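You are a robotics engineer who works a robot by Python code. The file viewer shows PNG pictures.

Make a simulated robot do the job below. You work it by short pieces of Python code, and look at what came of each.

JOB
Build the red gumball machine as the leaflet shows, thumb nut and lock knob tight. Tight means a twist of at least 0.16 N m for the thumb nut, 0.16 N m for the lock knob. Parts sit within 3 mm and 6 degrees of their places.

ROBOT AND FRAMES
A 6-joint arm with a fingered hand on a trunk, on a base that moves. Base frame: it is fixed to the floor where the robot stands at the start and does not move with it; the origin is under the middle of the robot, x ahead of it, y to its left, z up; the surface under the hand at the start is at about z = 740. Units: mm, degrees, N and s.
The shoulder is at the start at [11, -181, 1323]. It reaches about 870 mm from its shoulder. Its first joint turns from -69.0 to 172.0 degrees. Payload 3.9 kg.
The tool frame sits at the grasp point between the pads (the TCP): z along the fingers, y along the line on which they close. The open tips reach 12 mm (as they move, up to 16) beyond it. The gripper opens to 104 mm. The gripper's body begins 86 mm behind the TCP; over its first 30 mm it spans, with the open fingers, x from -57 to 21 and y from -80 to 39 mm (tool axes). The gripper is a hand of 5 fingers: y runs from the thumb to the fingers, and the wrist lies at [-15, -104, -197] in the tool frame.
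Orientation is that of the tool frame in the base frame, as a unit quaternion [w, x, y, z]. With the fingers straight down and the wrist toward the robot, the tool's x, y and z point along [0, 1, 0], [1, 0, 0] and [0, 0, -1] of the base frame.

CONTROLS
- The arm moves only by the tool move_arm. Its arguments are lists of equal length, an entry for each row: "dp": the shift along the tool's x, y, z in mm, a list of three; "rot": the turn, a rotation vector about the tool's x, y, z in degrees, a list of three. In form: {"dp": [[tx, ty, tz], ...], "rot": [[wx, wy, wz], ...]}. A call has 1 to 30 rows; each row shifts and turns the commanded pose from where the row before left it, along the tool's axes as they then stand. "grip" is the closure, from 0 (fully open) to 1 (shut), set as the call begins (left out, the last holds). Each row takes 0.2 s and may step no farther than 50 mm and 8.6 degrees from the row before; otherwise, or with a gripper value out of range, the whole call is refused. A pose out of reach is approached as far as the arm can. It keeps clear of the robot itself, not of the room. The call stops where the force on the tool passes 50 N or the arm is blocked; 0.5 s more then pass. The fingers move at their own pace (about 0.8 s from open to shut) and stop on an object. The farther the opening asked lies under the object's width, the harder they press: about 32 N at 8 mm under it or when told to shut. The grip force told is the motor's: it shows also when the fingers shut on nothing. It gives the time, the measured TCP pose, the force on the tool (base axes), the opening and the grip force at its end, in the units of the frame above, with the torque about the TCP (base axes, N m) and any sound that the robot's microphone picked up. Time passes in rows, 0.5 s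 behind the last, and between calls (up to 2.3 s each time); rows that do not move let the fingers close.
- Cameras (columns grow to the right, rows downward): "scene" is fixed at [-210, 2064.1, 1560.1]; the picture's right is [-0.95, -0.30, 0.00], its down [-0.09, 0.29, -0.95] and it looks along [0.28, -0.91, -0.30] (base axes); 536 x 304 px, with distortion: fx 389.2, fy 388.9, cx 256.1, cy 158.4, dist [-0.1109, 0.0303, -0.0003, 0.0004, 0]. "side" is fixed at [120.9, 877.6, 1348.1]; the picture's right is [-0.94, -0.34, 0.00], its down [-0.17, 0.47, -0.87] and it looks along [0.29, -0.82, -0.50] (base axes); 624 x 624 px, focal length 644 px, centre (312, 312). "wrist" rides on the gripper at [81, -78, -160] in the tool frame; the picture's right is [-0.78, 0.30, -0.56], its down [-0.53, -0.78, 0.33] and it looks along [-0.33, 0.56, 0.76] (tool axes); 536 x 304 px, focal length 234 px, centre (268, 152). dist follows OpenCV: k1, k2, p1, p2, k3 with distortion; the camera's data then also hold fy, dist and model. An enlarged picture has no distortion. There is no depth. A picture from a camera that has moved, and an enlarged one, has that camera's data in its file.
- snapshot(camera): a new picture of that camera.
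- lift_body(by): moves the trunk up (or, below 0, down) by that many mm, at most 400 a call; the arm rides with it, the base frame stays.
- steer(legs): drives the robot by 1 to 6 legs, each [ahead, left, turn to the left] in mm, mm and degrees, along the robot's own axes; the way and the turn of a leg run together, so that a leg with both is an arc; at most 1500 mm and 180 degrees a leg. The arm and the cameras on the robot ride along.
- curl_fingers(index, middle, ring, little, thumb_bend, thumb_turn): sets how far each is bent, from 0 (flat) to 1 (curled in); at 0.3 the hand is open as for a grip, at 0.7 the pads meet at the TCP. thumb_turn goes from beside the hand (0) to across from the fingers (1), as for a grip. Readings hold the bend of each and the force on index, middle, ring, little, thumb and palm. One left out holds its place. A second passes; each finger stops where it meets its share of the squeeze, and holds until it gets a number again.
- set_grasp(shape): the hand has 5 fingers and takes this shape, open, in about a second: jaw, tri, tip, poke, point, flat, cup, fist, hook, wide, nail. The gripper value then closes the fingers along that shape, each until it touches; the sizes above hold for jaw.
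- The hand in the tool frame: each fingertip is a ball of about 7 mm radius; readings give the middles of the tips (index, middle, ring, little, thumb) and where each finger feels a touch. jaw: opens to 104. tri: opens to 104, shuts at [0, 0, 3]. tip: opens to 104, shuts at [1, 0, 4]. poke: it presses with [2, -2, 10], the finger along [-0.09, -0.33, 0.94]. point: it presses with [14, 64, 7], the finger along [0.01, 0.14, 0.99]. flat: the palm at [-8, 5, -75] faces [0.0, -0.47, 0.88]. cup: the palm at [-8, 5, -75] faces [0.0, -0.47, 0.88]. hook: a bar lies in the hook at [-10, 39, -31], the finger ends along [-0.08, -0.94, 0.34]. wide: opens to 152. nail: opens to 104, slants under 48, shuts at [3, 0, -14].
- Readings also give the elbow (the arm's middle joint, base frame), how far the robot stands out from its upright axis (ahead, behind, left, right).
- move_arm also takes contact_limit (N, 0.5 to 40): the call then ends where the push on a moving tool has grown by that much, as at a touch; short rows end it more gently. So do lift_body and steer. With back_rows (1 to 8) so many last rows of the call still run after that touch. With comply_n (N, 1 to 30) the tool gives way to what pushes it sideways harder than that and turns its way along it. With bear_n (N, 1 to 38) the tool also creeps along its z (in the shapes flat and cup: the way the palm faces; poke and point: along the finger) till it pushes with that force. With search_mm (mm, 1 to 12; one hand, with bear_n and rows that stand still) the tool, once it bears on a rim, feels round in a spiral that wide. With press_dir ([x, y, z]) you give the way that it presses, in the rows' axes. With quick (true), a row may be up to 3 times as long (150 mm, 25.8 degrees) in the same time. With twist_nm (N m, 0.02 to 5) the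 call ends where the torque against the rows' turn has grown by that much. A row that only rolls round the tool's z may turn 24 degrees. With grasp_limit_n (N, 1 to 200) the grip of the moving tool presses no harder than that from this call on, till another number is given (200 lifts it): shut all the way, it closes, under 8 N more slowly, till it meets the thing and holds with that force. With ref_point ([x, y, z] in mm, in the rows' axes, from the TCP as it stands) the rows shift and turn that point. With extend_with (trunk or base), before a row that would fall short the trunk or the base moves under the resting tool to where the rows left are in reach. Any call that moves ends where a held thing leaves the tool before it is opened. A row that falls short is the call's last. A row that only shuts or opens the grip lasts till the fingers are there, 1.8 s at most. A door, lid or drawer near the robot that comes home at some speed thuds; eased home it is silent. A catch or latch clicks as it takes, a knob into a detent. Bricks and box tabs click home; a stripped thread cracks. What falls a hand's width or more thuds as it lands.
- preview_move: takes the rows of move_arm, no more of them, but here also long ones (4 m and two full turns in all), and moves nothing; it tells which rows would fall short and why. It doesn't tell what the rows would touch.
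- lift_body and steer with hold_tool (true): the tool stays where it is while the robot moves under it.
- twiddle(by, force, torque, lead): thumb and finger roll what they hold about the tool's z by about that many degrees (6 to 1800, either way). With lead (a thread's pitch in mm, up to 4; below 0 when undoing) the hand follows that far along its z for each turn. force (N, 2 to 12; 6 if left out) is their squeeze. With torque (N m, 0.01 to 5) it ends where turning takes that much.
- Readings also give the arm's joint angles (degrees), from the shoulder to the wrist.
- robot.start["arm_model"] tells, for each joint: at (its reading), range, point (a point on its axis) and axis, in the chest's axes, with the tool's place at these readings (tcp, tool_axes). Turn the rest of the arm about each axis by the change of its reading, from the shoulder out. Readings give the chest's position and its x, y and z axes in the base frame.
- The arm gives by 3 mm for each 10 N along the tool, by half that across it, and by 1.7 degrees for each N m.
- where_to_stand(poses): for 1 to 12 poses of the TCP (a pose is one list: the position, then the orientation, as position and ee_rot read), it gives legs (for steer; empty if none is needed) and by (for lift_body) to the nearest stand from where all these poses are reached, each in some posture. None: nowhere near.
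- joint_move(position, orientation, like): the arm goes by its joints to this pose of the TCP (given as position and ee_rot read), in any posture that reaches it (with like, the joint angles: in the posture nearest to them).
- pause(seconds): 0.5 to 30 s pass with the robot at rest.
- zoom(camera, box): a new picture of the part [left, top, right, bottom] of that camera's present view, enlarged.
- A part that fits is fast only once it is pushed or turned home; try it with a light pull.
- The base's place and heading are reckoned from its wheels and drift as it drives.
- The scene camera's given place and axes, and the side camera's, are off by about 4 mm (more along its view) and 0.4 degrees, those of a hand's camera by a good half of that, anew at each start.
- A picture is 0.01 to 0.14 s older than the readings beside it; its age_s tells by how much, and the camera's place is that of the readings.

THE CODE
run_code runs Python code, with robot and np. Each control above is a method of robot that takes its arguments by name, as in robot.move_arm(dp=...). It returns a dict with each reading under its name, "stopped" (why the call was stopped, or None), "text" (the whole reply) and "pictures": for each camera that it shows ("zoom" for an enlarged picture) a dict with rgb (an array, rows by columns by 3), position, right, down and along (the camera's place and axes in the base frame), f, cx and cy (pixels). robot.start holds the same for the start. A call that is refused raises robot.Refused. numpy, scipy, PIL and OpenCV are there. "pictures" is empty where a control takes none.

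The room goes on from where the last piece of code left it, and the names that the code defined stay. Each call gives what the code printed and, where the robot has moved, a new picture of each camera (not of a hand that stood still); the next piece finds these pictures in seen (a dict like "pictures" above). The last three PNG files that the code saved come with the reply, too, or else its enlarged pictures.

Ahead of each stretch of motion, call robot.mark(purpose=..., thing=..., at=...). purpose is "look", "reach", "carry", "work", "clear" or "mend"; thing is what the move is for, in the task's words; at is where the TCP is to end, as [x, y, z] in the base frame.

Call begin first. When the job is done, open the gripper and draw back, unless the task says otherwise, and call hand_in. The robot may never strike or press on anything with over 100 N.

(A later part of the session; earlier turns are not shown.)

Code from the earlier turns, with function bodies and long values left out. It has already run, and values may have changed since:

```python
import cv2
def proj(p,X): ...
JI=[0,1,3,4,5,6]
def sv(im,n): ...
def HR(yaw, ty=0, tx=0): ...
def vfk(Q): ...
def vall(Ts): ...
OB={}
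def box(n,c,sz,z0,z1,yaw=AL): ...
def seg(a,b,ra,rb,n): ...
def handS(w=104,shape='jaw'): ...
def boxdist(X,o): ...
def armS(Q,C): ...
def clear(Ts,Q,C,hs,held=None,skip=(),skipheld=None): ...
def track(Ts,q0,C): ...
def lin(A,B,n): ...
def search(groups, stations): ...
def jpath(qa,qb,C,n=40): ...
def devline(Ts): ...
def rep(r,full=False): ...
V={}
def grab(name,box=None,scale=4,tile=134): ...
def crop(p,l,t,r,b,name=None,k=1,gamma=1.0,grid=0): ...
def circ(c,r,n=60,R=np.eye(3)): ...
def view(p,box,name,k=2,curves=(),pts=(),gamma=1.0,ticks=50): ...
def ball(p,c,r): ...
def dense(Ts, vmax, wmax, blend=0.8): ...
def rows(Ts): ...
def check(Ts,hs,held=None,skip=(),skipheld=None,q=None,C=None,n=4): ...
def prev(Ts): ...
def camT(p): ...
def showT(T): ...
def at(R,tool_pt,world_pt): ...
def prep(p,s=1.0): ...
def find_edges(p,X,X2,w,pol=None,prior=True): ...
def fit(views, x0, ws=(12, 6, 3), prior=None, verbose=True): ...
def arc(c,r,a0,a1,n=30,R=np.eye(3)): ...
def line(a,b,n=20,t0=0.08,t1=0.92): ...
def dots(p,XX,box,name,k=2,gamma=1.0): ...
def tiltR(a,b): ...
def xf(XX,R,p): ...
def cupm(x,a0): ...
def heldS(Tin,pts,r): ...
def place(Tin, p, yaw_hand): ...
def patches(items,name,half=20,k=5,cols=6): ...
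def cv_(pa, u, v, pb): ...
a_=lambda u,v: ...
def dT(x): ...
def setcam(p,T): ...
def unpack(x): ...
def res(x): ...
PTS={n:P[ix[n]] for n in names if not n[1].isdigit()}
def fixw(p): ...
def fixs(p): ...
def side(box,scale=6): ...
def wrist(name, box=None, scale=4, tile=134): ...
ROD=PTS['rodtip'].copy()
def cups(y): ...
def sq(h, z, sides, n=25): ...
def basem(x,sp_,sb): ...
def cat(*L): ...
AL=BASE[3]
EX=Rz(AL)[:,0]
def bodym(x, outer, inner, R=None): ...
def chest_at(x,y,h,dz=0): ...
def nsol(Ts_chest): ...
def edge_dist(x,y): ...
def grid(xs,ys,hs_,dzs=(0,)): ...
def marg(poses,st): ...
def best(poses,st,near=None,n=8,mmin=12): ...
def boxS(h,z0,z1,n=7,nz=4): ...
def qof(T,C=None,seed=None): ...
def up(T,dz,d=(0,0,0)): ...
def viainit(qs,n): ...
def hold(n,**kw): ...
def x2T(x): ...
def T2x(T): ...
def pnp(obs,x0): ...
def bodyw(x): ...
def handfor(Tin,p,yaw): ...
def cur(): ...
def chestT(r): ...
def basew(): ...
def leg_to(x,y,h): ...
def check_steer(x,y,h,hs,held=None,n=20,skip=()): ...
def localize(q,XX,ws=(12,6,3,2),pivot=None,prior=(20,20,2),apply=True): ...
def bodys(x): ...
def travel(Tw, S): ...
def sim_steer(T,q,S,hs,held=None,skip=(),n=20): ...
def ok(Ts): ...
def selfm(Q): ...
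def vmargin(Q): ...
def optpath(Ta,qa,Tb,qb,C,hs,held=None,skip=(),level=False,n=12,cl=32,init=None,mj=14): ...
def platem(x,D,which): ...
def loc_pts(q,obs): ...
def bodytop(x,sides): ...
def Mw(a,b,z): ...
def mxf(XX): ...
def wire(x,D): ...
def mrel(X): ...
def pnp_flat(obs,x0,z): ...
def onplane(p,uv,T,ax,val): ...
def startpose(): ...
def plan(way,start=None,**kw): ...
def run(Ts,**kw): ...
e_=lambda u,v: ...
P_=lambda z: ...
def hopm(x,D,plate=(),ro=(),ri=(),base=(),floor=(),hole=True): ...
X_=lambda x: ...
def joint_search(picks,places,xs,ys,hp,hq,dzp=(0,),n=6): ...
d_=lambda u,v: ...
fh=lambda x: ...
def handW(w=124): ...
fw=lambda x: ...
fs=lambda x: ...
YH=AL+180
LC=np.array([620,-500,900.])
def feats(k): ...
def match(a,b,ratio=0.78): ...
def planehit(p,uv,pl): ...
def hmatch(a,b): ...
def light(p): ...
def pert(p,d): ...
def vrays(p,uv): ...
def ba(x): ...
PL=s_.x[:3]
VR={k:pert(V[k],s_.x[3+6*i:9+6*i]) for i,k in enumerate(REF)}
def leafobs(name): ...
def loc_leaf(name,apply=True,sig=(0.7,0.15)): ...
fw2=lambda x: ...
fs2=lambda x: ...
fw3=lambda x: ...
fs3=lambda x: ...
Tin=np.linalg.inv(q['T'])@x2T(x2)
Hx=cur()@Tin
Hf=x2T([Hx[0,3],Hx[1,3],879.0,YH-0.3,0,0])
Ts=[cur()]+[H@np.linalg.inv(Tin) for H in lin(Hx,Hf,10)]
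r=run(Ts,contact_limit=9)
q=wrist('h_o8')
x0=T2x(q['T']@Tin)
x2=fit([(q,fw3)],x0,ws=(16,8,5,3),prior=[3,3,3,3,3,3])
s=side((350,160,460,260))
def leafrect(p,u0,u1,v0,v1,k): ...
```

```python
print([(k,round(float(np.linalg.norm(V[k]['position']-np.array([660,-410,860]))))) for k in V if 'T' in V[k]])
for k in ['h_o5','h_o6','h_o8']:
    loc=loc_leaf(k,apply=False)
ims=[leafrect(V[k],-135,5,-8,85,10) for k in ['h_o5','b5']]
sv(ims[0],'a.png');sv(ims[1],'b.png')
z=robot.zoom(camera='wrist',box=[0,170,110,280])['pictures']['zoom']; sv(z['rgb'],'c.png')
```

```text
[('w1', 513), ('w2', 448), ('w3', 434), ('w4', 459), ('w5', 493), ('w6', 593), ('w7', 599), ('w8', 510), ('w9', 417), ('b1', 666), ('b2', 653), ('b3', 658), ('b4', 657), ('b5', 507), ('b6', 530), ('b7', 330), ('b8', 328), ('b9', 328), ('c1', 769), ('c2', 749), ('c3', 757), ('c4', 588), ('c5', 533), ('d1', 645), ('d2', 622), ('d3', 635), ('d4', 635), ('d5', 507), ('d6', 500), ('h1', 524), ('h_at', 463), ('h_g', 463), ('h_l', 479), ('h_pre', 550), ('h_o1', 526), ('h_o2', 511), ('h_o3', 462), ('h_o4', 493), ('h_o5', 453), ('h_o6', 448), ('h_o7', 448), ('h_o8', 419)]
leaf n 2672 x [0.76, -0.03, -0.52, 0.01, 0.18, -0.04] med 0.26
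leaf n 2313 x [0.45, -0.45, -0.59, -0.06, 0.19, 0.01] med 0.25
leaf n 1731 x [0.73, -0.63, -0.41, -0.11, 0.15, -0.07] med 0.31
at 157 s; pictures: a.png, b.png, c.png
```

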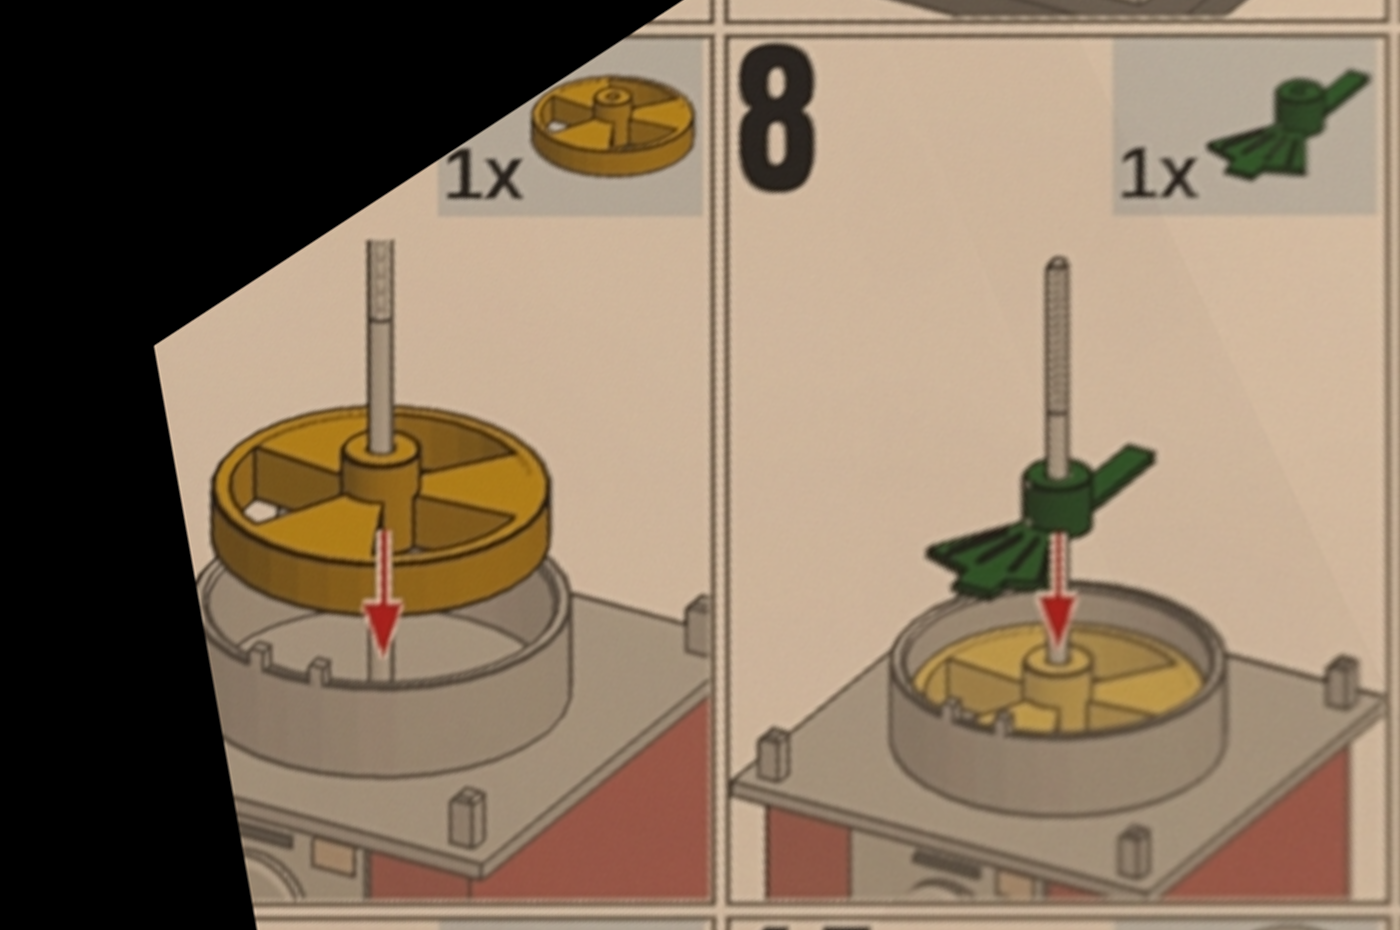

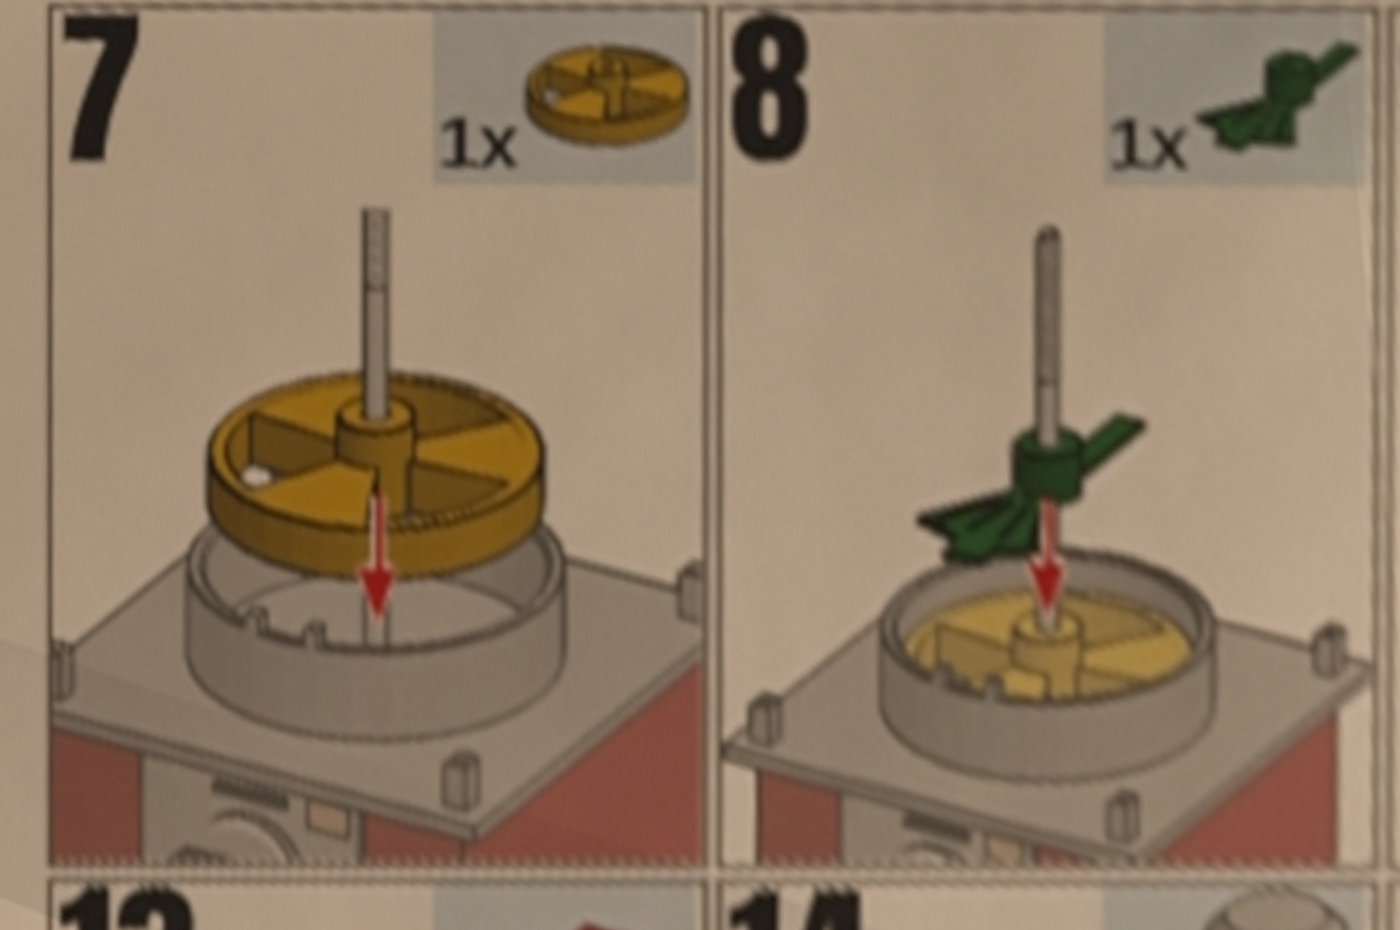

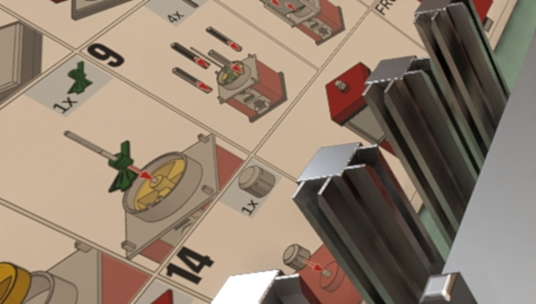

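```python
def ortho(p,c,half,z,k=6):
    # top view, image right = world +x, image up = world +y
    X,Y=np.meshgrid(np.arange(-half,half,1/k)+c[0],c[1]-np.arange(-half,half,1/k));P=np.c_[X.ravel(),Y.ravel(),np.full(X.size,z)]
    uv=proj(p,P).reshape(*X.shape,2).astype(np.float32)-0.5
    return cv2.remap(np.ascontiguousarray(p['rgb']).astype(np.uint8),uv[...,0],uv[...,1],cv2.INTER_CUBIC)
print(PTS)
sW=side((20,330,170,450));V['sW']=sW
im=np.hstack([ortho(V['h_at'],(773.5,201),70,761,5),ortho(sW,(773.5,201),70,761,5)])
im2=np.hstack([ortho(V['h_at'],(627.8,279.4),70,746,5),ortho(sW,(627.8,279.4),70,746,5)])
sv(np.vstack([im,im2]),'a.png');view(sW,(0,0,900,720),'b.png',k=1.5)
```

```text
{'brushhole': array([627.8, 279.4, 763.1]), 'cup0': array([ 429.7, -704.7,  790.9]), 'cup5': array([ 420.3, -729.5,  906.6]), 'cup6': array([ 373.4, -488.7, 1147.2]), 'frameNL': array([373.5, 425.2, 756.5]), 'frameNR': array([347.1, 246.3, 756.4]), 'framehole': array([449.3, 322.5, 756.9]), 'holderNR': array([ 435.3, -518.5,  752.8]), 'hopNL': array([474.3, 187.7, 754.6]), 'hopNR': array([469.6,   8.7, 754.6]), 'hophole': array([561.3,  96.4, 755.2]), 'leafTL': array([ 702. , -373.2, 1005.9]), 'lidNL': array([697.9, 125. , 768.5]), 'lidNR': array([671. , -54.3, 768.5]), 'lidhole': array([773.8,  22.1, 783.2]), 'nut': array([ 483.4, -575.5,  754. ]), 'pane1N': array([ 659.8, -161.4,  886.1]), 'pane4F': array([ 807.5, -256.5,  886.3]), 'pane4N': array([ 669.4, -269. ,  886.2]), 'plinthFR': array([ 396.2, -475.4,  763.8]), 'plinthNL': array([ 275.8, -315.6,  763.8]), 'plinthNR': array([ 255.8, -456.5,  763.7]), 'rodfoot': array([ 336. , -396.4,  763.5]), 'rodtip': array([ 336. , -396.4, 1083.7]), 'wheelhole': array([773.5, 201. , 774.9])}
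at 157 s; pictures: a.png, b.png
```

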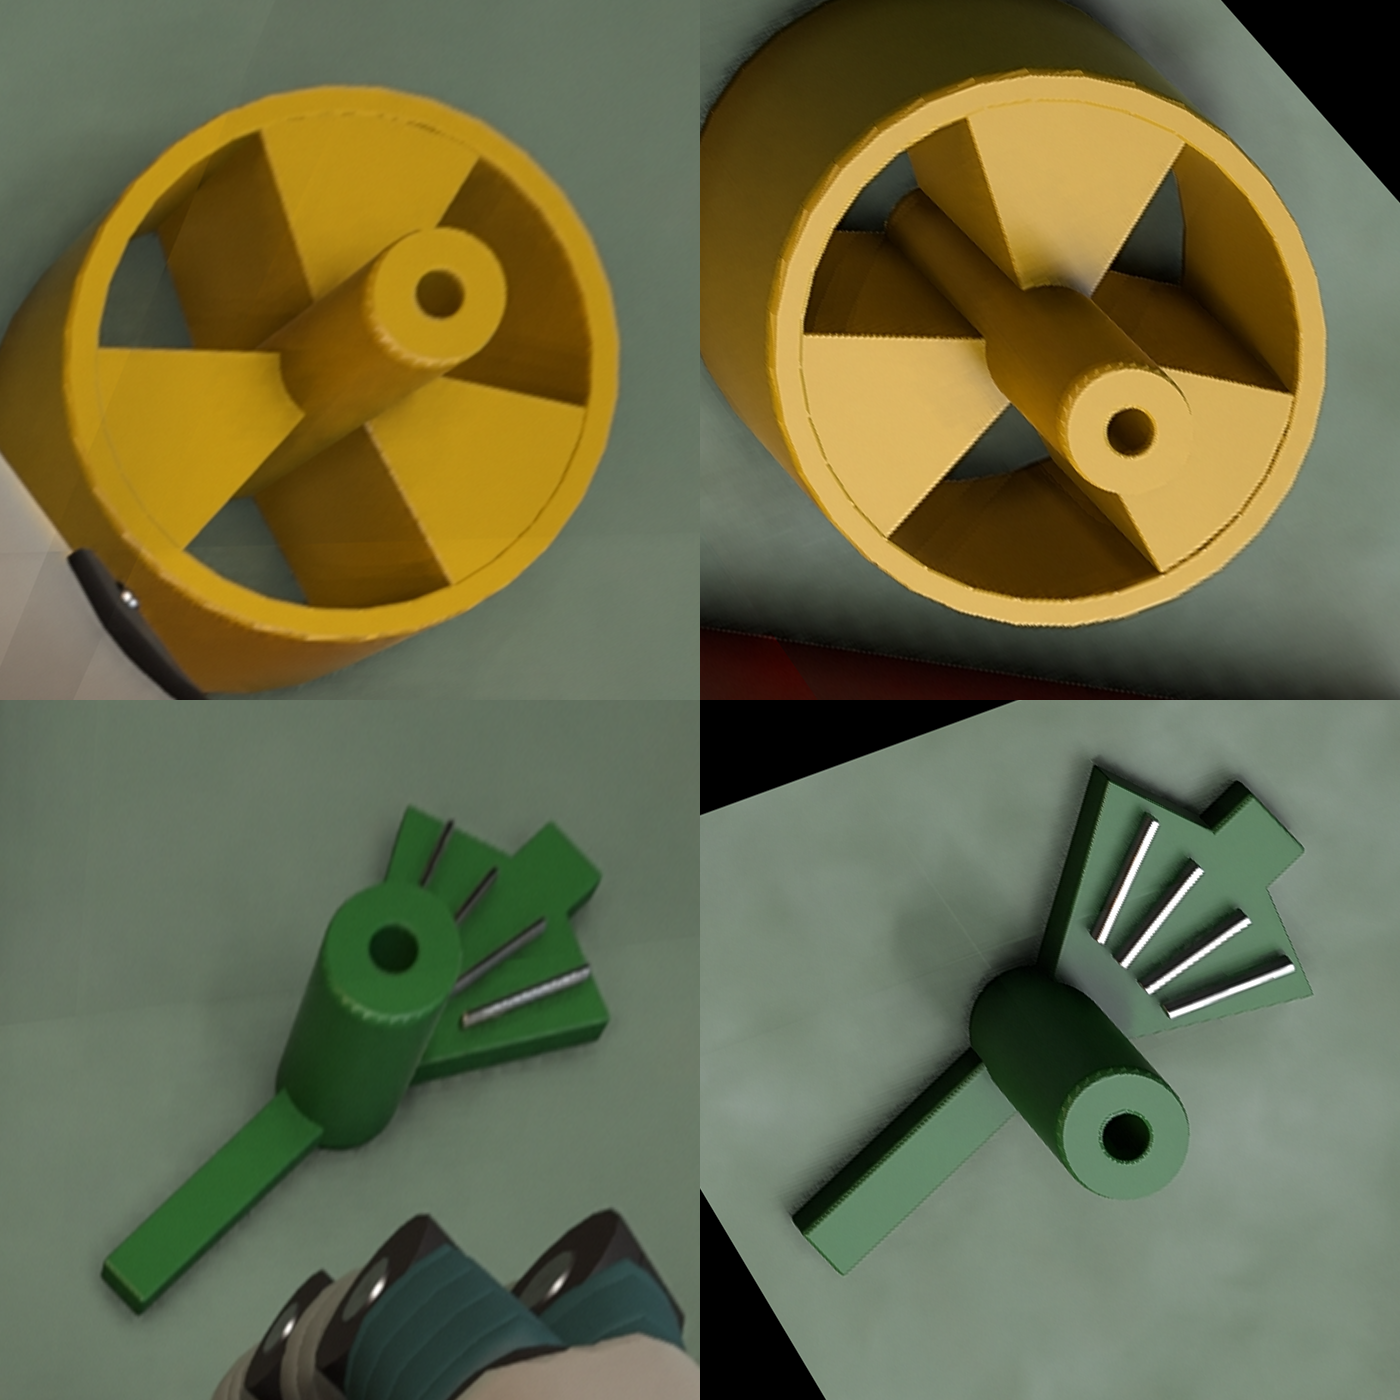

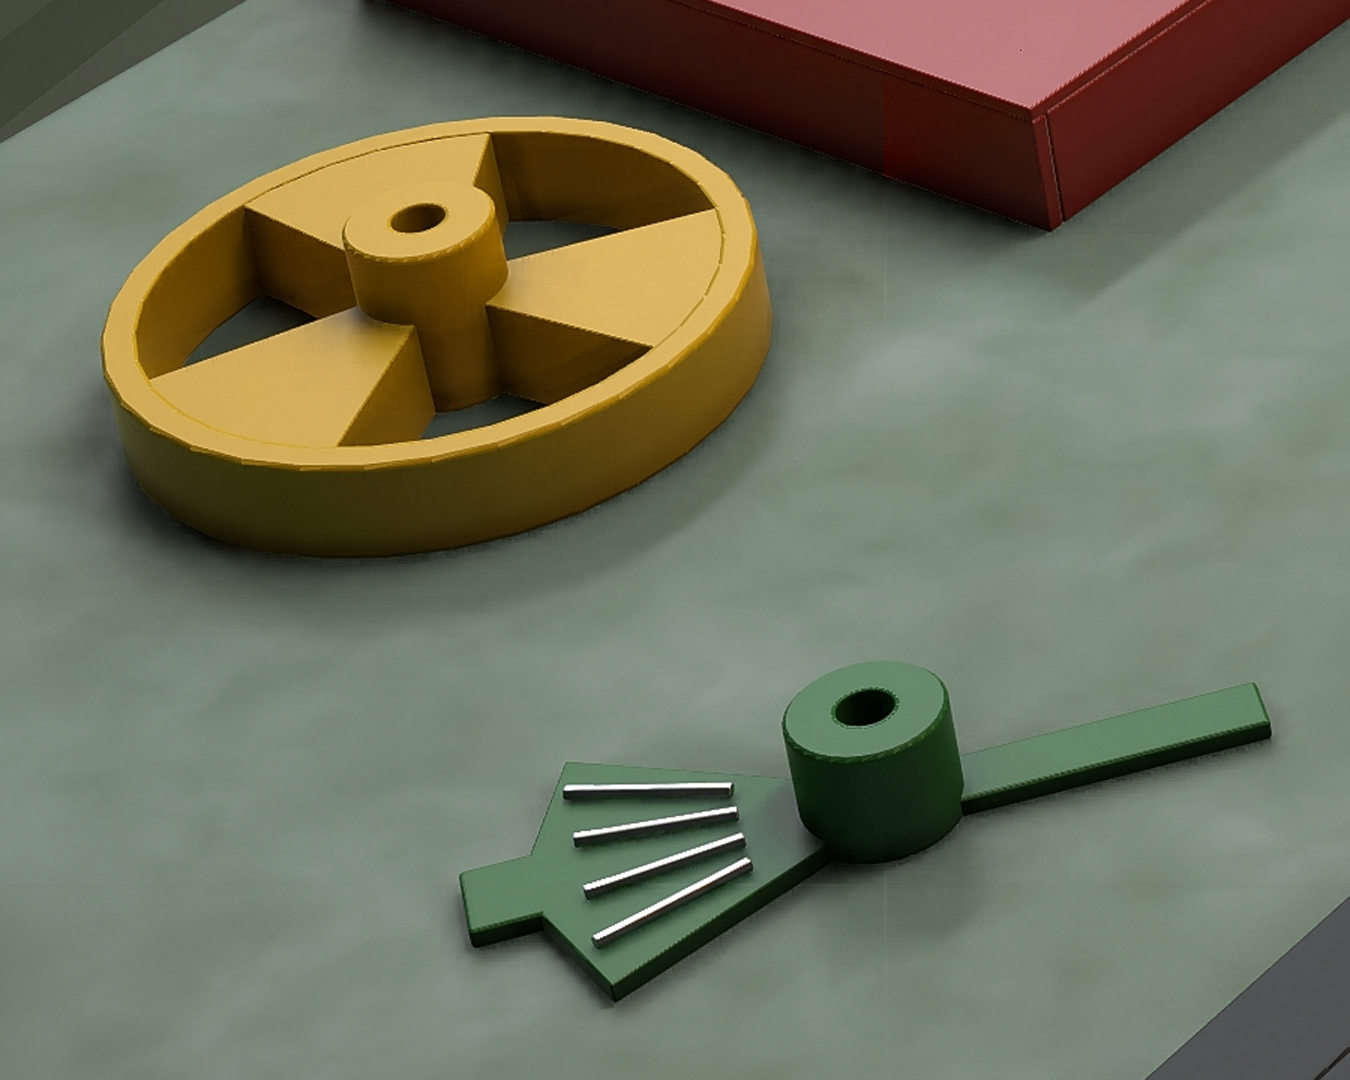

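```python
box('deck',Mw(0,0,0)[:2],(180,180),873,880.5,AL); box('dring',Mw(0,0,0)[:2],(112,112),880,915,AL); box('dring2',Mw(0,0,0)[:2],(112,112),880,915,AL+45)
for i,(a,b_) in enumerate([(1,1),(1,-1),(-1,-1),(-1,1)]): box('peg%d'%i,Mw(a*77.5,b_*77.5,0)[:2],(9,9),880,898,AL)
for k in ('cup',): OB.pop(k,None)
TP=np.array([0.3,-0.7,3.6])
WH=PTS['wheelhole'];BH=PTS['brushhole']
def hubp(c,z,yaw,ty=25): return at(HR(yaw,ty),TP,[c[0],c[1],z])
bx,by,_=basew()
def table(pick,zp,zs,rots,yaws,stp,stq):
    for y in yaws:
        mp=marg([hubp(pick,zp,y),hubp(pick,zp+70,y)],stp);i=mp.argmax();o='%4d pick %s %3.0f |'%(y,stp[i][2:],mp[i])
        for d in rots:
            mq=marg([hubp(ROD,1125,y+d),hubp(ROD,1010,y+d),hubp(ROD,zs,y+d)],stq);j=mq.argmax();o+=' %d: %s %3.0f'%(d,stq[j][2:],mq[j])
        print(o)
stp=[(bx,by,h,dz) for h in range(10,70,10) for dz in (0,)];stq=[(bx,by,h,0) for h in range(-60,0,10)]
table(WH,768,908,(-31,89,-151),range(-150,181,30),stp,stq)
stp=[(bx,by,h,dz) for h in range(10,70,10) for dz in (-100,)]
table(WH,768,908,(),range(-150,181,30),stp,stq)
stp=[(bx,by,h,dz) for h in range(10,70,10) for dz in (0,)]
table(BH,755,927,(128,),range(-150,181,15),stp,stq)
```

```text
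-150 pick (10, 0) -99 | -31: (-60, 0) -99 89: (-30, 0)  33 -151: (-60, 0) -99
-120 pick (10, 0) -99 | -31: (-30, 0)   5 89: (-20, 0)  28 -151: (-60, 0) -99
 -90 pick (10, 0) -99 | -31: (-30, 0)  20 89: (-60, 0) -99 -151: (-60, 0) -99
 -60 pick (60, 0)  18 | -31: (-40, 0)  27 89: (-60, 0) -99 -151: (-60, 0) -99
 -30 pick (60, 0)  18 | -31: (-30, 0)  33 89: (-60, 0) -99 -151: (-60, 0) -99
   0 pick (60, 0)  10 | -31: (-20, 0)  28 89: (-60, 0) -99 -151: (-30, 0)   5
  30 pick (10, 0) -99 | -31: (-60, 0) -99 89: (-60, 0) -99 -151: (-30, 0)  20
  60 pick (10, 0) -99 | -31: (-60, 0) -99 89: (-60, 0) -99 -151: (-40, 0)  27
  90 pick (10, 0) -99 | -31: (-60, 0) -99 89: (-60, 0) -99 -151: (-30, 0)  33
 120 pick (10, 0) -99 | -31: (-60, 0) -99 89: (-30, 0)   5 -151: (-20, 0)  28
 150 pick (10, 0) -99 | -31: (-60, 0) -99 89: (-30, 0)  20 -151: (-60, 0) -99
 180 pick (10, 0) -99 | -31: (-60, 0) -99 89: (-40, 0)  27 -151: (-60, 0) -99
-150 pick (10, -100) -99 |
-120 pick (10, -100) -99 |
 -90 pick (60, -100)  17 |
 -60 pick (50, -100)  37 |
 -30 pick (50, -100)  38 |
   0 pick (40, -100)  33 |
  30 pick (60, -100)  10 |
  60 pick (10, -100) -99 |
  90 pick (10, -100) -99 |
 120 pick (10, -100) -99 |
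 150 pick (10, -100) -99 |
 180 pick (10, -100) -99 |
-150 pick (10, 0) -99 | 128: (-20, 0)  28
-135 pick (10, 0) -99 | 128: (-10, 0)   8
-120 pick (10, 0) -99 | 128: (-60, 0) -99
-105 pick (60, 0)   3 | 128: (-60, 0) -99
 -90 pick (50, 0)  15 | 128: (-60, 0) -99
 -75 pick (50, 0)  27 | 128: (-60, 0) -99
 -60 pick (50, 0)  33 | 128: (-60, 0) -99
 -45 pick (60, 0)  40 | 128: (-60, 0) -99
 -30 pick (60, 0)  37 | 128: (-60, 0) -99
 -15 pick (50, 0)  25 | 128: (-60, 0) -99
   0 pick (30, 0)  23 | 128: (-60, 0) -99
  15 pick (30, 0)  29 | 128: (-60, 0) -99
  30 pick (40, 0)  34 | 128: (-60, 0) -99
  45 pick (50, 0)  34 | 128: (-60, 0) -99
  60 pick (60, 0)  22 | 128: (-10, 0) -10
  75 pick (10, 0) -99 | 128: (-20, 0)   2
  90 pick (10, 0) -99 | 128: (-30, 0)  14
 105 pick (10, 0) -99 | 128: (-40, 0)  19
 120 pick (10, 0) -99 | 128: (-30, 0)  22
 135 pick (10, 0) -99 | 128: (-40, 0)  25
 150 pick (10, 0) -99 | 128: (-20, 0)  31
 165 pick (10, 0) -99 | 128: (-40, 0)  33
 180 pick (10, 0) -99 | 128: (-30, 0)  33
at 157 s; pictures: none, as the robot has not moved
```

```python
import time;t0=time.time()
ys=[50,150,253,350,450]
def edgex(y,d=270): return 262-(d+ y*EX[1])/EX[0] if True else 0
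print([(y,round(edgex(y)),round(edge_dist(edgex(y),y))) for y in ys])
for yw in (45,60,75,90):
    stp=[(edgex(y),y,h,dz) for y in ys for h in range(20,125,15) for dz in (0,-100)]
    m=marg([hubp(BH,755,yw),hubp(BH,825,yw)],stp);o=np.argsort(-m)
    print('pick',yw,[(stp[i][1:],round(m[i])) for i in o[:4]],'here',[(stp[i][1:],round(m[i])) for i in o if stp[i][1]==253][:3])
    stq=[(edgex(y),y,h,0) for y in [-150,-50,50,150,253] for h in range(-60,50,10)]
    m=marg([hubp(ROD,1125,yw+128.4),hubp(ROD,1010,yw+128.4),hubp(ROD,927,yw+128.4)],stq);o=np.argsort(-m)
    print('   place',yw+128.4-360,[(stq[i][1:],round(m[i])) for i in o[:4]],'here',[(stq[i][1:],round(m[i])) for i in o if stq[i][1]==253][:3])
print(time.time()-t0)
```

```text
[(50, -4, 270), (150, 10, 270), (253, 25, 270), (350, 38, 270), (450, 52, 270)]
pick 45 [((150, 50, -100), 46), ((253, 35, -100), 45), ((350, 35, -100), 37), ((50, 65, -100), 37)] here [((253, 35, -100), 45), ((253, 50, 0), 35), ((253, 20, -100), 29)]
   place -186.6 [((150, -20, 0), -18), ((50, -30, 0), -20), ((253, 0, 0), -21), ((-50, -30, 0), -24)] here [((253, 0, 0), -21), ((253, -60, 0), -99), ((253, -50, 0), -99)]
pick 60 [((150, 50, -100), 40), ((350, 35, -100), 38), ((50, 65, -100), 37), ((253, 35, -100), 35)] here [((253, 35, -100), 35), ((253, 50, -100), 28), ((253, 65, 0), 22)]
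   place -171.6 [((253, -20, 0), -6), ((150, -30, 0), -6), ((253, -10, 0), -10), ((50, -30, 0), -12)] here [((253, -20, 0), -6), ((253, -10, 0), -10), ((253, 0, 0), -19)]
pick 75 [((253, 50, -100), 34), ((150, 65, -100), 22), ((350, 35, -100), 21), ((350, 50, -100), 18)] here [((253, 50, -100), 34), ((253, 65, -100), -1), ((253, 35, -100), -99)]
   place -156.6 [((150, -40, 0), 2), ((253, -20, 0), 2), ((253, -30, 0), 1), ((150, -30, 0), 0)] here [((253, -20, 0), 2), ((253, -30, 0), 1), ((253, -10, 0), -7)]
pick 90 [((350, 50, -100), 24), ((450, 50, -100), 16), ((150, 65, -100), 15), ((253, 65, -100), 12)] here [((253, 65, -100), 12), ((253, 50, -100), 10), ((253, 110, -100), -20)]
   place -141.6 [((253, -30, 0), 14), ((150, -30, 0), 7), ((253, -20, 0), 6), ((253, -40, 0), 3)] here [((253, -30, 0), 14), ((253, -20, 0), 6), ((253, -40, 0), 3)]
0.849980354309082
at 157 s; pictures: none, as the robot has not moved
```

```python
for h in (-10,-20,-30,-40):
    print('base',h)
    for z in (1125,1050,980,927):
        print(z,[(yw,round(float(marg([hubp(ROD,z,yw)],[(bx,by,h,0)])[0]))) for yw in (-120,-135,-150,-165,-180,-195)])
for h in (40,50,60,70): print(h,[(yw,round(float(marg([hubp(BH,755,yw),hubp(BH,825,yw)],[(bx,by,h,0)])[0]))) for yw in (30,40,50,55,60,65,70)])
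for h in (30,40,50,60,70): print(h,[(yw,round(float(marg([hubp(WH,768,yw),hubp(WH,830,yw)],[(bx,by,h,0)])[0]))) for yw in (-75,-60,-45,-30,-15,0)],qof(hubp(WH,768,-45),chest_at(bx,by,h))[JI].round())
```

```text
base -10
1125 [(-120, 7), (-135, 0), (-150, -5), (-165, -9), (-180, -11), (-195, -11)]
1050 [(-120, 17), (-135, 8), (-150, 2), (-165, -2), (-180, -5), (-195, -3)]
980 [(-120, 26), (-135, 18), (-150, 11), (-165, 7), (-180, 5), (-195, -99)]
927 [(-120, 34), (-135, 26), (-150, 19), (-165, 15), (-180, 5), (-195, -99)]
base -20
1125 [(-120, 12), (-135, 8), (-150, 4), (-165, -1), (-180, -3), (-195, -99)]
1050 [(-120, 21), (-135, 16), (-150, 10), (-165, 6), (-180, 5), (-195, -99)]
980 [(-120, 31), (-135, 25), (-150, 19), (-165, 15), (-180, -12), (-195, -99)]
927 [(-120, 39), (-135, 32), (-150, 26), (-165, 11), (-180, -99), (-195, -99)]
base -30
1125 [(-120, 20), (-135, 16), (-150, 11), (-165, 7), (-180, -99), (-195, -99)]
1050 [(-120, 29), (-135, 23), (-150, 18), (-165, 14), (-180, -99), (-195, -99)]
980 [(-120, 31), (-135, 28), (-150, 25), (-165, 0), (-180, -99), (-195, -99)]
927 [(-120, 31), (-135, 28), (-150, 13), (-165, -99), (-180, -99), (-195, -99)]
base -40
1125 [(-120, 20), (-135, 18), (-150, 16), (-165, -4), (-180, -99), (-195, -99)]
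1050 [(-120, 20), (-135, 18), (-150, 17), (-165, -99), (-180, -99), (-195, -99)]
980 [(-120, 20), (-135, 18), (-150, 4), (-165, -99), (-180, -99), (-195, -99)]
927 [(-120, 21), (-135, 13), (-150, -99), (-165, -99), (-180, -99), (-195, -99)]
40 [(30, 34), (40, 28), (50, -99), (55, -99), (60, -99), (65, -99), (70, -99)]
50 [(30, 26), (40, 34), (50, 27), (55, 18), (60, -99), (65, -99), (70, -99)]
60 [(30, 9), (40, 14), (50, 26), (55, 28), (60, 22), (65, 8), (70, -99)]
70 [(30, -18), (40, -25), (50, 6), (55, 13), (60, 17), (65, 18), (70, 1)]
qof margin -99.0 [ 37.5   8.3   0.   21.7 -22.1 -29.6  92.6]
30 [(-75, -99), (-60, -99), (-45, -99), (-30, -99), (-15, -99), (0, -99)] [ 37.   8.  22. -22. -30.  93.]
qof margin -99.0 [ 38.6  18.1   0.    7.  -43.  -21.9 121.9]
40 [(-75, -99), (-60, -99), (-45, -99), (-30, -99), (-15, -99), (0, -99)] [ 39.  18.   7. -43. -22. 122.]
50 [(-75, -99), (-60, -1), (-45, 11), (-30, 14), (-15, 11), (0, -99)] [ 21.  26.  31. -24. -33. 116.]
60 [(-75, 2), (-60, 18), (-45, 24), (-30, 18), (-15, 8), (0, 10)] [  4.  35.  44. -12. -38. 123.]
70 [(-75, 20), (-60, 26), (-45, 29), (-30, 16), (-15, 0), (0, -7)] [-14.  42.  52.  -4. -39. 137.]
at 157 s; pictures: none, as the robot has not moved
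```

```python
bx,by,bh=basew();print(bx,by,bh)
Tw_pre=hubp((690,212),985,-45)
S1=(bx,by,bh+54,0);S2=(bx,by,60,0)
A=travel(Tw_pre,S1);print(A[:3,3],np.degrees(np.arctan2(A[1,1],A[0,1])))
for h in np.linspace(S1[2],60,5): print(round(h),qof(Tw_pre,chest_at(bx,by,h))[JI].round(),round(float(marg([Tw_pre],[(bx,by,h,0)])[0])))
Tc=cur();R1=Tc.copy();R1[:3,3]+=np.array([-0.25,0.5,0.83])*45
Ts=plan([R1,A],vmax=30,wmax=7,blend=0.4)
print(np.array([T[:3,3] for T in Ts]).round())
Q=check(Ts,handW(70),n=8);
for i in range(len(Ts)): print(i,clear([Ts[i]],None,None,handW(70))[:3])
lg=sim_steer(A,Q[-1],S1,handW(70))
```

```text
22.383845679571593 251.32668211398618 -28.061650099458937
[ 381.1 -312.3  988.1] -99.0
26 [ 25.   4.  84. -25. -75.  78.] 27
34 [ 17.  15.  92. -17. -80.  85.] 35
43 [  6.  30. 100.  -8. -84.  98.] 31
51 [-13.  51. 108.   6. -83. 122.] 32
qof margin -99.0 [-58.1  89.2   0.  126.8  21.5 -42.7 154.5]
60 [-58.  89. 127.  22. -43. 154.] -99
[[ 337. -360.  920.]
 [ 334. -353.  932.]
 [ 329. -338.  956.]
 [ 338. -332.  964.]
 [ 347. -328.  969.]
 [ 357. -323.  975.]
 [ 367. -319.  980.]
 [ 376. -315.  985.]
 [ 381. -312.  988.]]
rows 8 ikerr 0.0 margin 24 maxstep 14 min|q6| 49 qend [ 24.   4.  85. -24. -75.  78.] [(-10.1, 'h:dring2', 0), (-7.7, 'h:dring', 0), (3.3, 'h:rod', 0), (16.2, 'h:deck', 0), (23.4, 'h:wallL', 0), (33.1, 'h:peg3', 0), (34.4, 'h:wallF', 0), (35.0, 'h:coinfront', 0)]
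0 [(-10.1, 'h:dring2', 0), (-7.7, 'h:dring', 0), (3.3, 'h:rod', 0)]
1 [(-2.3, 'h:dring2', 0), (4.1, 'h:dring', 0), (7.9, 'h:rod', 0)]
2 [(18.6, 'h:rod', 0), (20.6, 'h:dring2', 0), (27.9, 'h:dring', 0)]
3 [(15.6, 'h:rod', 0), (34.3, 'h:dring2', 0), (35.4, 'h:dring', 0)]
4 [(17.7, 'h:rod', 0), (39.9, 'h:dring', 0), (39.9, 'h:dring2', 0)]
5 [(22.9, 'h:rod', 0), (44.3, 'h:dring', 0), (44.3, 'h:dring2', 0)]
6 [(23.5, 'h:rod', 0), (48.4, 'h:dring', 0), (48.4, 'h:dring2', 0)]
7 [(24.3, 'h:rod', 0), (52.4, 'h:dring', 0), (52.4, 'h:dring2', 0)]
8 [(25.7, 'h:rod', 0), (54.3, 'h:dring', 0), (54.3, 'h:dring2', 0)]
steer [ 0.  0. 54.] clear (25.7, 'h:rod', 0.0) edge 272
at 157 s; pictures: none, as the robot has not moved
```

```python
for yw in (-35,-45):
  for P in [(700,212,940),(715,210,940),(730,208,940),(715,230,940),(730,230,960)]:
    print(yw,P,[round(float(marg([hubp(P,P[2],yw)],[(bx,by,h,0)])[0])) for h in (20,25,35,45,50,55,58)])
  print('grasp',[(h,round(float(marg([hubp(WH,768,yw)],[(bx,by,h,0)])[0]))) for h in (50,52,54,56,58)])
```

```text
-35 (700, 212, 940) [23, 29, 42, 46, 39, 24, -99]
-35 (715, 210, 940) [24, 29, 42, 47, 39, 25, -99]
-35 (730, 208, 940) [25, 30, 43, 48, 39, 26, 11]
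-35 (715, 230, 940) [21, 27, 39, 46, 44, 32, 21]
-35 (730, 230, 960) [22, 28, 40, 44, 42, 28, 12]
grasp [(50, 14), (52, 17), (54, 19), (56, 21), (58, 21)]
-45 (700, 212, 940) [20, 26, 38, 39, 38, 33, 22]
-45 (715, 210, 940) [21, 27, 39, 40, 40, 33, 23]
-45 (730, 208, 940) [22, 27, 40, 42, 41, 33, 24]
-45 (715, 230, 940) [19, 24, 36, 40, 38, 39, 30]
-45 (730, 230, 960) [20, 25, 37, 38, 37, 35, 26]
grasp [(50, 11), (52, 14), (54, 17), (56, 20), (58, 22)]
at 157 s; pictures: none, as the robot has not moved
```

```python
Tw_pre=hubp((720,212),958,-42)
S1=(bx,by,bh+47,0)
A=travel(Tw_pre,S1);print(A[:3,3])
Tc=cur();R1=Tc.copy();R1[:3,3]+=np.array([-0.1,0.55,0.83])*48
Ts=plan([R1,A],vmax=30,wmax=7,blend=0.4)
Q=check(Ts,handW(80),n=8)
cl=[clear([Ts[i]],None,None,handW(80))[0] for i in range(len(Ts))];print(cl)
lg=sim_steer(A,Q[-1],S1,handW(80))
if ok(Ts) and min(c_[0] for c_ in cl[2:])>12:
    robot.mark(purpose='clear',thing='hopper deck',at=[float(v) for v in A[:3,3]])
    r=run(Ts,grip=0.47,grasp_limit_n=14)
    q=wrist('h_ret');view(q,(0,0,2144,1216),'a.png',k=0.6)
```

```text
[ 467.6 -286.4  961.1]
rows 9 ikerr 0.0 margin 21 maxstep 12 min|q6| 49 qend [ 32.  -2.  67. -26. -63.  74.] [(-8.3, 'h:dring2', 0), (-6.0, 'h:dring', 0), (5.3, 'h:rod', 0), (14.4, 'h:deck', 0), (21.3, 'h:wallL', 0), (33.1, 'h:peg3', 0), (35.4, 'h:wallF', 0), (35.8, 'h:coinfront', 0)]
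[(-8.3, 'h:dring2', 0), (3.1, 'h:dring2', 0), (14.7, 'h:rod', 0), (17.8, 'h:rod', 0), (26.7, 'h:rod', 0), (32.4, 'h:dring', 0), (31.3, 'h:dring', 0), (31.2, 'h:dring', 0), (38.2, 'h:dring', 0), (42.8, 'h:dring', 0)]
steer [ 0.  0. 47.] clear (42.8, 'h:dring', 0.0) edge 272
t159.8 stop: None pos [468.2, -290.5, 958.9] F [-1.2, 1.0, -1.3] M [-0.01, -0.03, 0.01] w 81.7 ff 0.0 q [32.3, -2.3, 0.0, 66.5, -27.4, -62.6, 75.1] base [27.0, 252.7, -28.6]
  err [ 1.4 -1.5 -2.3] [-0.12, 0.11, -0.59]
at 160 s; pictures: scene, wrist, side, a.png
```

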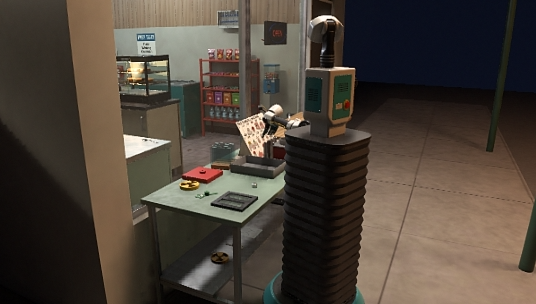

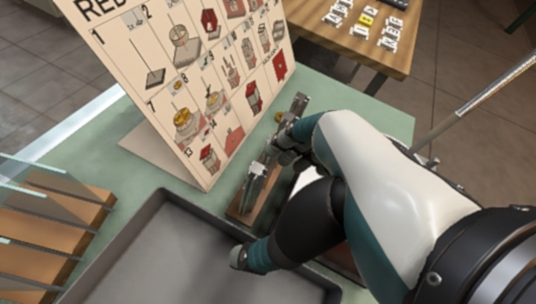

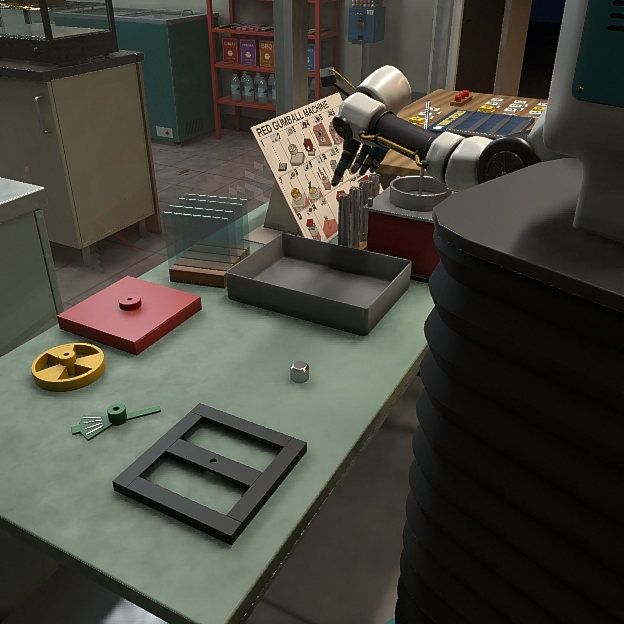

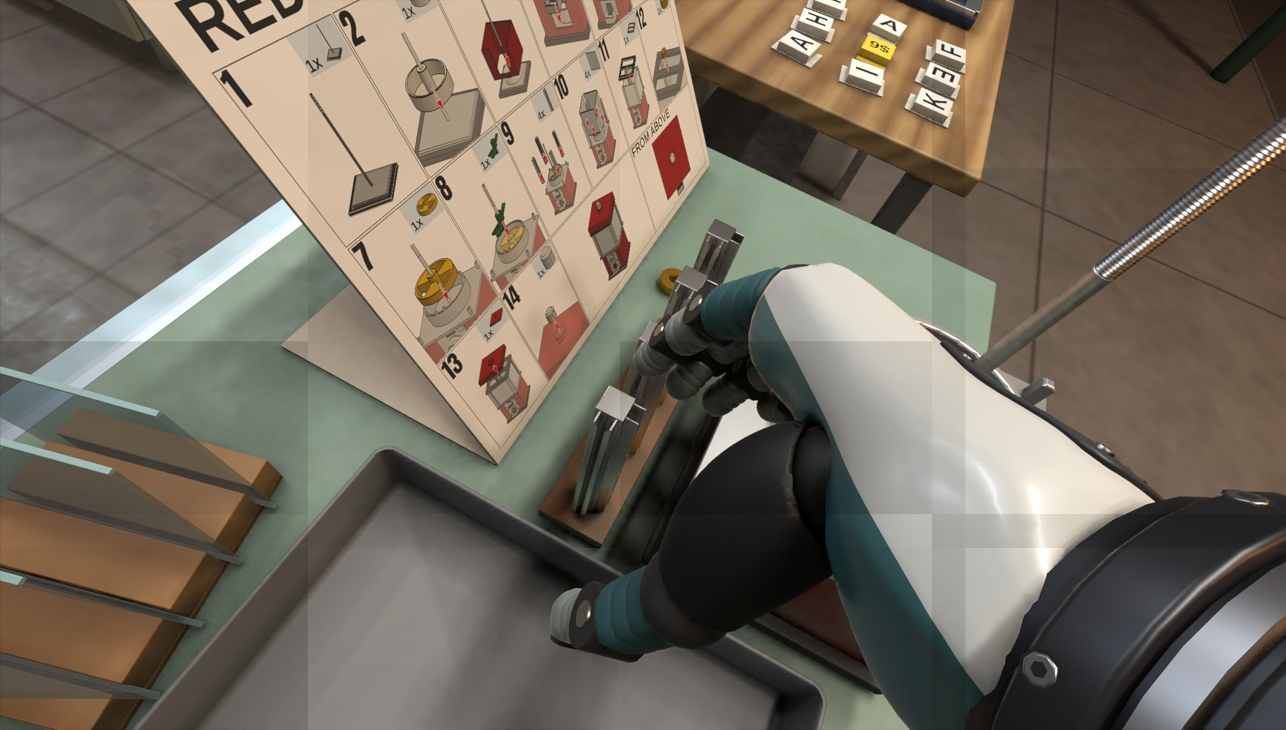

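```python
s=side((350,160,460,260));Tx=x2T([336.1,-396.2,879.8,YH,0,0])
cv=[np.array([[a*89.4,b*89.4,0] for a,b in [(1,1),(1,-1),(-1,-1),(-1,1),(1,1)]])@Tx[:3,:3].T+Tx[:3,3]]
view(s,(0,0,660,600),'b.png',k=1.5,gamma=0.7,curves=cv)
Tg=hubp(WH,768.5,-42)
robot.mark(purpose='reach',thing='yellow wheel',at=[float(v) for v in Tg[:3,3]])
r=rep(robot.steer(legs=[[0,0,48.0]]))
print(cur()[:3,3],basew())
if not r['stopped']:
    r=rep(robot.steer(legs=[[0,0,float(55.5-basew()[2])]],hold_tool=True))
    print(cur()[:3,3],basew())
    r=rep(robot.set_grasp(shape='tip'))
    q=wrist('wh1');view(q,(0,0,2144,1216),'a.png',k=0.6,pts=[WH,BH,PTS['lidhole']])
```

```text
t162.3 stop: None pos [725.5, 244.9, 958.2] F [0.2, -0.2, -0.2] M [-0.02, -0.01, 0.01] w 81.7 ff 0.1 q [32.3, -2.4, 0.0, 66.5, -27.5, -62.6, 75.2] base [27.1, 253.4, 21.6]
[721.1 250.  958.3] [ 22.6 252.   22.1]
t167.7 stop: None pos [726.0, 257.8, 959.5] F [0.3, 0.2, -0.8] M [0.01, 0.0, 0.01] w 81.7 ff 0.0 q [-11.0, 49.5, 0.0, 99.2, 5.3, -74.4, 118.2] base [24.4, 253.0, 55.8]
[721.2 263.5 959. ] [ 19.9 251.6  56.3]
t168.6 stop: None pos [726.0, 257.7, 959.6] F [0.2, -0.4, 1.2] M [0.0, 0.0, 0.02] w 93.6 ff 0.1 q [-11.0, 49.5, 0.0, 99.2, 5.3, -74.4, 118.2] base [24.4, 253.0, 55.8]
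at 169 s; pictures: scene, wrist, side, b.png, a.png
```

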